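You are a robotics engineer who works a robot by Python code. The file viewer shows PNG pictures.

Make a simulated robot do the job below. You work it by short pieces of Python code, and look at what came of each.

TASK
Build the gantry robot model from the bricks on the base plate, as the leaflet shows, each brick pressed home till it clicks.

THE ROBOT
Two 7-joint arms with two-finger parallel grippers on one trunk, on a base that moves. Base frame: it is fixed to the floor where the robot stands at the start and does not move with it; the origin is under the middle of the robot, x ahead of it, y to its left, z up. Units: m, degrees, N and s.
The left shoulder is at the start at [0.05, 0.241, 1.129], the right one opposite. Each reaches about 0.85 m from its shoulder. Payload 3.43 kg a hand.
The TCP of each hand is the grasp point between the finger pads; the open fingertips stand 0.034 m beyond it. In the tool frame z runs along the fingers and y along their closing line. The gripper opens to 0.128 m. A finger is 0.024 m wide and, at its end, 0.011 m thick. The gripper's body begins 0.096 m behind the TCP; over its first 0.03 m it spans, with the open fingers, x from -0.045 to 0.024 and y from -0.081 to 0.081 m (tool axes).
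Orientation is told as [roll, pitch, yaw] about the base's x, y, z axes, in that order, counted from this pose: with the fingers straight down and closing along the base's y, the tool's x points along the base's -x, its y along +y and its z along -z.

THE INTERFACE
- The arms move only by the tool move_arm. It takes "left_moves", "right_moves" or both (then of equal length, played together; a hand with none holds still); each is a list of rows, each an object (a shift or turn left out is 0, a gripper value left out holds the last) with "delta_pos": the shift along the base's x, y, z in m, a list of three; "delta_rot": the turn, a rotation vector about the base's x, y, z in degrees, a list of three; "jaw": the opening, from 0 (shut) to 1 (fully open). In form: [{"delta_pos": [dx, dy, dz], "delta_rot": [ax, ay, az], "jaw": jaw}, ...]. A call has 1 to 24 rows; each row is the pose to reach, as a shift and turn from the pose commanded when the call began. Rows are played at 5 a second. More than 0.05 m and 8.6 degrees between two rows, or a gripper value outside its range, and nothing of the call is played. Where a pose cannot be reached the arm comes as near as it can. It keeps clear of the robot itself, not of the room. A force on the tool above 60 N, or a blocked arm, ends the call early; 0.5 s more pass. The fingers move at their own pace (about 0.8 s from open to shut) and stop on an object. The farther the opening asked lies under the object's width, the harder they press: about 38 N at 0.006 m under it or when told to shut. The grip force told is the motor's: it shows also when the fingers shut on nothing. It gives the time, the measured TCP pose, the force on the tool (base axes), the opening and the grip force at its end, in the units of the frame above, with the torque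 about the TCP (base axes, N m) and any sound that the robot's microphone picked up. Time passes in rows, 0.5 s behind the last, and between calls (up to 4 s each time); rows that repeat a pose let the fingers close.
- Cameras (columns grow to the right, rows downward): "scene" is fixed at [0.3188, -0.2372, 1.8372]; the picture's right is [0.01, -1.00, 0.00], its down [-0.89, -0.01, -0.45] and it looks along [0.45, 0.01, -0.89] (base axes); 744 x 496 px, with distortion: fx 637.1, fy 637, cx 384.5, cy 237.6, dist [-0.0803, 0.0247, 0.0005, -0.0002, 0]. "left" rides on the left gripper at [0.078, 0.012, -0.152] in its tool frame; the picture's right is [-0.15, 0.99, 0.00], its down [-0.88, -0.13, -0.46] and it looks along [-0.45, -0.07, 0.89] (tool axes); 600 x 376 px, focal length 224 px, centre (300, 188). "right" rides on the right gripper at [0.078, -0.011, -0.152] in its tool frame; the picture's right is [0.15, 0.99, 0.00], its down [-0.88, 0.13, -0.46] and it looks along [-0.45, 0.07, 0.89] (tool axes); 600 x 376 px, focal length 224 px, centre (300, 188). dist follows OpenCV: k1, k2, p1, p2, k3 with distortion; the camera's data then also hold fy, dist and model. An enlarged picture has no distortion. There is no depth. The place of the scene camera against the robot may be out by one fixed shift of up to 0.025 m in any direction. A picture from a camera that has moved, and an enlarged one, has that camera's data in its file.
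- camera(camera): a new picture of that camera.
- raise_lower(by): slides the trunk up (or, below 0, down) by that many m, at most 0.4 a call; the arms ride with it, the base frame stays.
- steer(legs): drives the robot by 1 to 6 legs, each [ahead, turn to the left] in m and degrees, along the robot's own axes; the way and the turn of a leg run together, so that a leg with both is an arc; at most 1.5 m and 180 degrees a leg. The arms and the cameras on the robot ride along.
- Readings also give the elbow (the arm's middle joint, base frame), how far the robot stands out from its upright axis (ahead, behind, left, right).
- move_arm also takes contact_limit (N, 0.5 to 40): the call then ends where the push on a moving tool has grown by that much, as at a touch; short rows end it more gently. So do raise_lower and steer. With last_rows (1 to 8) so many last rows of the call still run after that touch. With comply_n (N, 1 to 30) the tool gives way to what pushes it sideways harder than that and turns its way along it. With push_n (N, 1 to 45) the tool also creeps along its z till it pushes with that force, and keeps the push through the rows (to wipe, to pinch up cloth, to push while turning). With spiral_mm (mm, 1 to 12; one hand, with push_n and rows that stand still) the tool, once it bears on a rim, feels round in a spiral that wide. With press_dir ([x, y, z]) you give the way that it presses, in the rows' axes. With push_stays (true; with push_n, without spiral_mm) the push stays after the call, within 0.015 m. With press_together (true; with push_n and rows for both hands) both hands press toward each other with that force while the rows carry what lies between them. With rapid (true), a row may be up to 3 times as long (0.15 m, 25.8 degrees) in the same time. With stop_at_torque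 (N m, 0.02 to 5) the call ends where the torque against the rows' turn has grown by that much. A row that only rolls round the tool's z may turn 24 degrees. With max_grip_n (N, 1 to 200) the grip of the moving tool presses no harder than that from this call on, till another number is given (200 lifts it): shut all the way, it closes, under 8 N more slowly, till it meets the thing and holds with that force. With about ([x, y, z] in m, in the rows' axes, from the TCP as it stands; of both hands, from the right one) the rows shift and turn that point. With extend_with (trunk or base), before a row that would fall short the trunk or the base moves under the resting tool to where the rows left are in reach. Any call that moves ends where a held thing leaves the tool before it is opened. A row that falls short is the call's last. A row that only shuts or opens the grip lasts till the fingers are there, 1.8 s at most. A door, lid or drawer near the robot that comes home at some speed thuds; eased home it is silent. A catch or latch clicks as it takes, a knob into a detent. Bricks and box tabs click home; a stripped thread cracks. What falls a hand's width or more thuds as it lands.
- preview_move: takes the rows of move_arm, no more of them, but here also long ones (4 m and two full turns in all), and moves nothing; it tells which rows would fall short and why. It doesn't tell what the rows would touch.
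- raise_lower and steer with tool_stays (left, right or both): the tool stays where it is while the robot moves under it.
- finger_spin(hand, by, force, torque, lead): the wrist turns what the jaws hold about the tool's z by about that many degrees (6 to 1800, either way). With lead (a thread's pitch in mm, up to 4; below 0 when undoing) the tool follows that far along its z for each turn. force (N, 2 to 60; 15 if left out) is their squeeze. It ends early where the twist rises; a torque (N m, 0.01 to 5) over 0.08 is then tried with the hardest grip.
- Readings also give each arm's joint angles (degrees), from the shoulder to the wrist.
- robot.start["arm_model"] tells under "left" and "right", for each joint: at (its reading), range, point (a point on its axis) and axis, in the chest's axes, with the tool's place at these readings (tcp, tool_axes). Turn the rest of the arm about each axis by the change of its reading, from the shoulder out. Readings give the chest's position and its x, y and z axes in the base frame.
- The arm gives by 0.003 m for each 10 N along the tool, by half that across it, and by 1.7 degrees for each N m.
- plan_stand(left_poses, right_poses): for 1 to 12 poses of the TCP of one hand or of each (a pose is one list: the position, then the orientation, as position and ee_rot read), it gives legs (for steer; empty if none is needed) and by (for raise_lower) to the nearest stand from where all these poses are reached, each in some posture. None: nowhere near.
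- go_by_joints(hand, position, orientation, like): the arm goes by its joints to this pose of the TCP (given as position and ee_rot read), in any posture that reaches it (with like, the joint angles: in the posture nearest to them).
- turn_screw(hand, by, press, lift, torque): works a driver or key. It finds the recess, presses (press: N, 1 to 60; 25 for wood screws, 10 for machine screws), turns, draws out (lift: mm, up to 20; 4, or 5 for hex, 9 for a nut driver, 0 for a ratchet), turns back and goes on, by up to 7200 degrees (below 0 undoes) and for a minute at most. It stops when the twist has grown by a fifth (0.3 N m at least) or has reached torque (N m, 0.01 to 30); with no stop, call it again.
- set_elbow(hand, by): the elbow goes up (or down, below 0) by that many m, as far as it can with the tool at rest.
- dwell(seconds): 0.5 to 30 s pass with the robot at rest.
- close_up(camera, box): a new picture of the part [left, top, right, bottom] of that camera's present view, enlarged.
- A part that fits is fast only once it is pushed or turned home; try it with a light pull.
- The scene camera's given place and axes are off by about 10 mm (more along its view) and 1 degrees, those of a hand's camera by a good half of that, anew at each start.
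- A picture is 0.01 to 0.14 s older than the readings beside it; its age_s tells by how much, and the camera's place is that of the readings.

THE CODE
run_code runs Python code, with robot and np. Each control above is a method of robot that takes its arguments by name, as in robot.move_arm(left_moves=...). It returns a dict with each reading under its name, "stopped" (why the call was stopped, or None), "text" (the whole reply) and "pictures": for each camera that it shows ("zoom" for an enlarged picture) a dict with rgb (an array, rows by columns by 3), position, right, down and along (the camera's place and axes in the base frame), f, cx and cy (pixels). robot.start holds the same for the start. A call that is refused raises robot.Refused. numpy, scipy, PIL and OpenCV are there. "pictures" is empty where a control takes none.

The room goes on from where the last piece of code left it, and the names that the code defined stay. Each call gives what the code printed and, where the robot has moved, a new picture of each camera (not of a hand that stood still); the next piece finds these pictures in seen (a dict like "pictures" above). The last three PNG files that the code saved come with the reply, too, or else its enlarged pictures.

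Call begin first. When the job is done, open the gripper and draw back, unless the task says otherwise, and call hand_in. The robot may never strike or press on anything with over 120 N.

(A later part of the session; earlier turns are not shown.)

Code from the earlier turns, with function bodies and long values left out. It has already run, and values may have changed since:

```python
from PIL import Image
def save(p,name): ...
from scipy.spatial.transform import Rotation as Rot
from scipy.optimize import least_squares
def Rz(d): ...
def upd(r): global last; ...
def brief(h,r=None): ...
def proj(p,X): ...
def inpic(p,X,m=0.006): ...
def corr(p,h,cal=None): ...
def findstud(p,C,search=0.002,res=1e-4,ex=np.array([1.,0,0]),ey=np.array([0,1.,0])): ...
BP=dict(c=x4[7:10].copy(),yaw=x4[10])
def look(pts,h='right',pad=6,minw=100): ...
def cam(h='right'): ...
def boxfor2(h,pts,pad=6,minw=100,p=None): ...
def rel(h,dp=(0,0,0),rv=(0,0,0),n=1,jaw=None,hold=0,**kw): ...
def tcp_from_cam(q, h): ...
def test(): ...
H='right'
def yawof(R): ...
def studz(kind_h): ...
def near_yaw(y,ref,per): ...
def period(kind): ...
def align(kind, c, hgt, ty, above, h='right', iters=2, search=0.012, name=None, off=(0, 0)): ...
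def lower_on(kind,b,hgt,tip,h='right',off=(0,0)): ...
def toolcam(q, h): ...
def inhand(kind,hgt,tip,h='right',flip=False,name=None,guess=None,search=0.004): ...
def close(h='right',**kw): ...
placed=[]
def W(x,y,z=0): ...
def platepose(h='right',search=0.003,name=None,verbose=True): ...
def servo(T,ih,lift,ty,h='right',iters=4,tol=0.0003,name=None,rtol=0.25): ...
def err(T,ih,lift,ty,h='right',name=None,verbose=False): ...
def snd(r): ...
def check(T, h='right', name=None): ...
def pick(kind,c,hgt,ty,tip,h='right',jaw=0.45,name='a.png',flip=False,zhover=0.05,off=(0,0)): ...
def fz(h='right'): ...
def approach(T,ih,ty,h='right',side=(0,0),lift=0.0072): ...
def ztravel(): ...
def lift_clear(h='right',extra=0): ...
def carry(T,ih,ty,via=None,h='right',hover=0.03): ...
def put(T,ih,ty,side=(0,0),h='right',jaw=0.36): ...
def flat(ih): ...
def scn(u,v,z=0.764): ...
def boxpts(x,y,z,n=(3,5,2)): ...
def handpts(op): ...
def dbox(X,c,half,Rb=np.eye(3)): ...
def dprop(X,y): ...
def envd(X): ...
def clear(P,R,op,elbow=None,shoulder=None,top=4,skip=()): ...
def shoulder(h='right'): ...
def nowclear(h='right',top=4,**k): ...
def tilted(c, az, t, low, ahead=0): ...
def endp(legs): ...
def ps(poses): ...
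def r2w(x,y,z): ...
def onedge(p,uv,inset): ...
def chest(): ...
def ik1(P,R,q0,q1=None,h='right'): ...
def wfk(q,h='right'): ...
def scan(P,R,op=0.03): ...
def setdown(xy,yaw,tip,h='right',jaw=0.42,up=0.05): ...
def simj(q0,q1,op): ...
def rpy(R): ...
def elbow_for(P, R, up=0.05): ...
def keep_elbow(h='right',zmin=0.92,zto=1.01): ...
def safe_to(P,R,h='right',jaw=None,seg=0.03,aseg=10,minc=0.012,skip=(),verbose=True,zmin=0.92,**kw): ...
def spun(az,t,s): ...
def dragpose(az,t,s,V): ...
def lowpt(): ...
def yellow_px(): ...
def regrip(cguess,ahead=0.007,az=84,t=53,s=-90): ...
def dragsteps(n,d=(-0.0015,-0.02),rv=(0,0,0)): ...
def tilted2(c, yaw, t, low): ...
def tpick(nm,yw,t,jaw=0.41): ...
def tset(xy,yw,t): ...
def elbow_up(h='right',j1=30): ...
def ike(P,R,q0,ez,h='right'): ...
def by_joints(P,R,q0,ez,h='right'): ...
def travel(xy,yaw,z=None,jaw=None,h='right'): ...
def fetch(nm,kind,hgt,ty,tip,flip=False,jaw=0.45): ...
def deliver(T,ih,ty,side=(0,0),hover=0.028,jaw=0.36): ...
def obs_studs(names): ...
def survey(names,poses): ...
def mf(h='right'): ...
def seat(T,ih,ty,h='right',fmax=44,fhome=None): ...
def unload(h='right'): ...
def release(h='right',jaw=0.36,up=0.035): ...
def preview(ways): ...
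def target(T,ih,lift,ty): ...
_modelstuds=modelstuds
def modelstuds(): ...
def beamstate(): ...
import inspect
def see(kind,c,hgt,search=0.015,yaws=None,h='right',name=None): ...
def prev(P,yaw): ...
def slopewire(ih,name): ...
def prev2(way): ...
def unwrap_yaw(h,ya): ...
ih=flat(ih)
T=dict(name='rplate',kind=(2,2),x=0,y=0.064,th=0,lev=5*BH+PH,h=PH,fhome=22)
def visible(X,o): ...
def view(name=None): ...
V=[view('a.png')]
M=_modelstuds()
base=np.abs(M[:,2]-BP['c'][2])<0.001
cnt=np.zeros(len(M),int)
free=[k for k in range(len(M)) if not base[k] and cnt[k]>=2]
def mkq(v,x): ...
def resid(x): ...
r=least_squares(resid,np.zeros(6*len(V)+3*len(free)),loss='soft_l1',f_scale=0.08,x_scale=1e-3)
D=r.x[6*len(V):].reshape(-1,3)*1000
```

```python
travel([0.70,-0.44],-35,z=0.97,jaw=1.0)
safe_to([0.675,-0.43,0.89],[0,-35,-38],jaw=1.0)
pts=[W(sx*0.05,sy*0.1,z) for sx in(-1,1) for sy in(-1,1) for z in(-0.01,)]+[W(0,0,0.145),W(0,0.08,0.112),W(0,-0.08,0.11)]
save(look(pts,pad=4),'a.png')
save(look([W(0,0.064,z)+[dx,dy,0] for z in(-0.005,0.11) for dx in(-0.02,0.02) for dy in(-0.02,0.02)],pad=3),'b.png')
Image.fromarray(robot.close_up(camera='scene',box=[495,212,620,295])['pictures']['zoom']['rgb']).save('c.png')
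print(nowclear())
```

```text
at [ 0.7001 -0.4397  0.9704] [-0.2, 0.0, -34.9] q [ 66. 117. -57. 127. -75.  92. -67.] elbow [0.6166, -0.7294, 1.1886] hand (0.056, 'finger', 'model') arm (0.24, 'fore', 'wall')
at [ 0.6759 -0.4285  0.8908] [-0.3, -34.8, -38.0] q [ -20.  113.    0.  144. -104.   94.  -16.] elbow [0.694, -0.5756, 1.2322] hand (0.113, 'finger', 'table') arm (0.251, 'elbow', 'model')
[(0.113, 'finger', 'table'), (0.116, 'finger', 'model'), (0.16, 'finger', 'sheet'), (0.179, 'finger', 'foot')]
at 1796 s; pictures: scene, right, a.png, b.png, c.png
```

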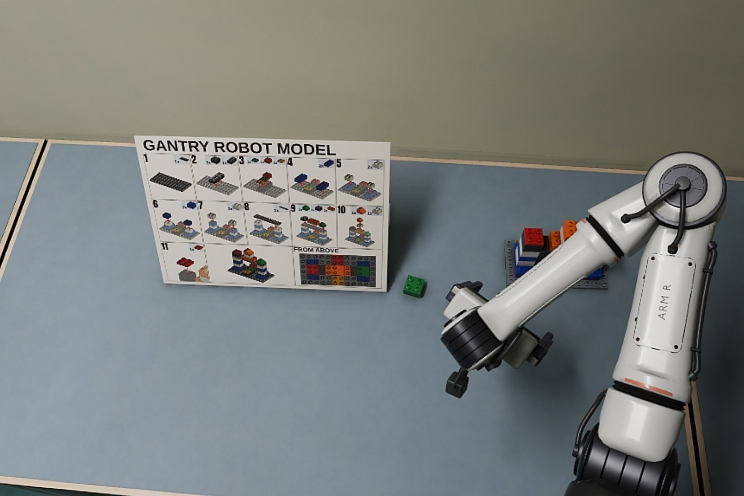

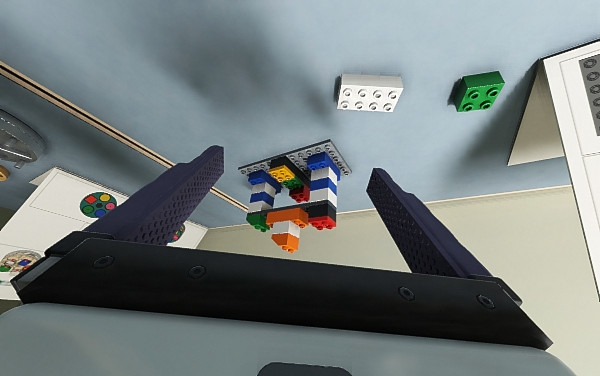

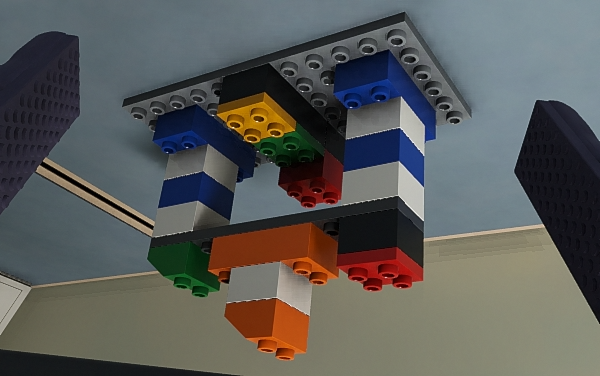

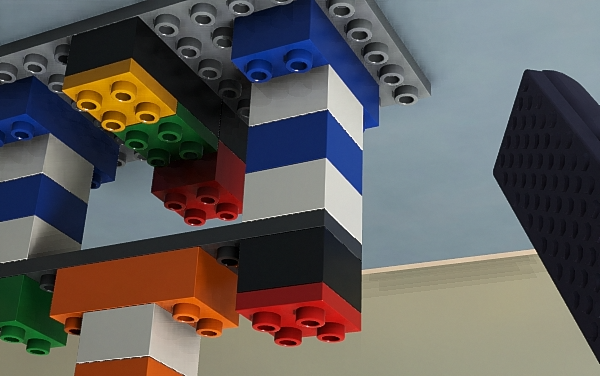

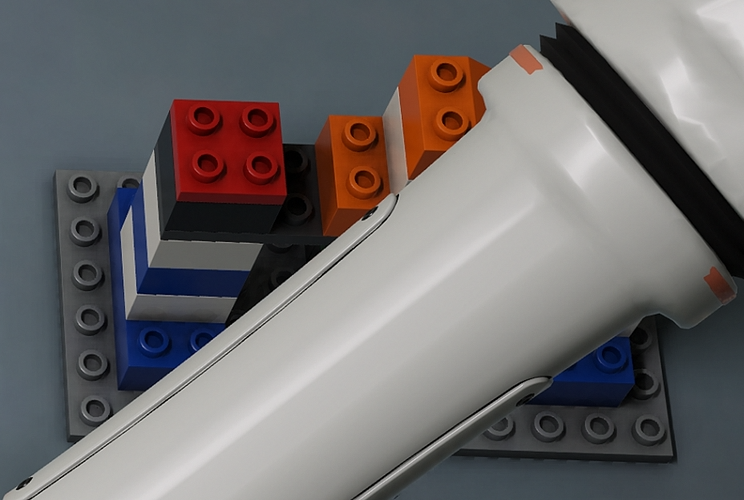

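```python
safe_to([0.58,-0.25,0.98],[0,0,-40],jaw=1.0)
safe_to([0.54,-0.08,0.98],[0,0,-30],jaw=1.0)
r=upd(robot.dwell(seconds=2));print(snd(r));brief('right');brief('left');print(nowclear())
Image.fromarray(robot.close_up(camera='scene',box=[495,212,620,295])['pictures']['zoom']['rgb']).save('a.png')
```

```text
at [ 0.5796 -0.2505  0.9809] [-0.2, -0.1, -40.2] q [-27. 124.  35. 125. -63.  76. -26.] elbow [0.6821, -0.5271, 1.2801] hand (0.117, 'finger', 'table') arm (0.299, 'fore', 'model')
at [ 0.5389 -0.08    0.9796] [0.2, 0.2, -30.0] q [-60. 147.  65.  92. -66.  82. -34.] elbow [0.6558, -0.3581, 1.249] hand (0.203, 'finger', 'table') arm (0.312, 'elbow', 'sheet')
[]
right P [ 0.5388 -0.08    0.9795] rot [  0.3   0.2 -29.9] F [-0.2 -0.8 -0.2] T [0.03 0.06 0.01] op 0.1277 g 0.0 q [-60. 147.  65.  92. -66.  82. -34.] stop None ['stops so far: 1']
left P [ 0.1348 -0.026   1.1236] rot [  0.   -9.9 -75.4] F [-0.3 -0.4 -0.1] T [-0.03  0.   -0.03] op 0.128 g 0.1 q [ 142.   48. -113.  102.  -44.  100.   93.] stop None ['stops so far: 1']
[(0.203, 'finger', 'table'), (0.254, 'finger', 'sheet'), (0.27, 'finger', 'foot'), (0.283, 'finger', 'prop')]
at 1815 s; pictures: scene, right, a.png
```

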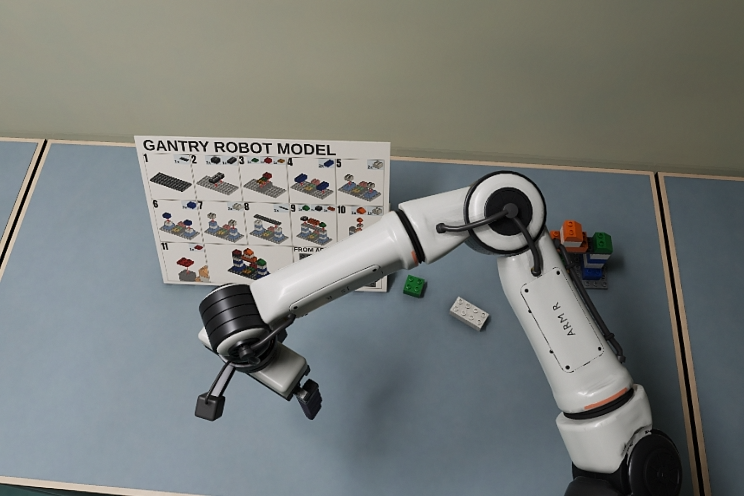

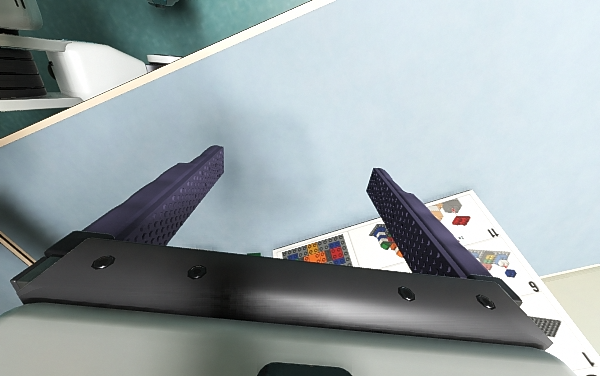

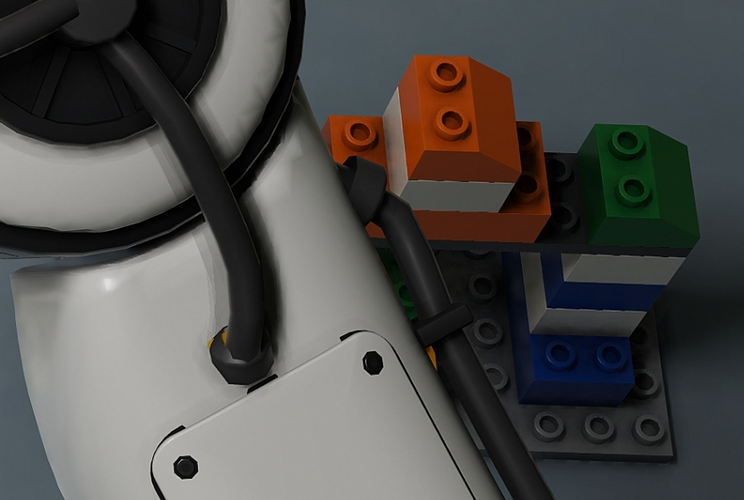

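Request:
hand_in()

```text
Handed in.
```

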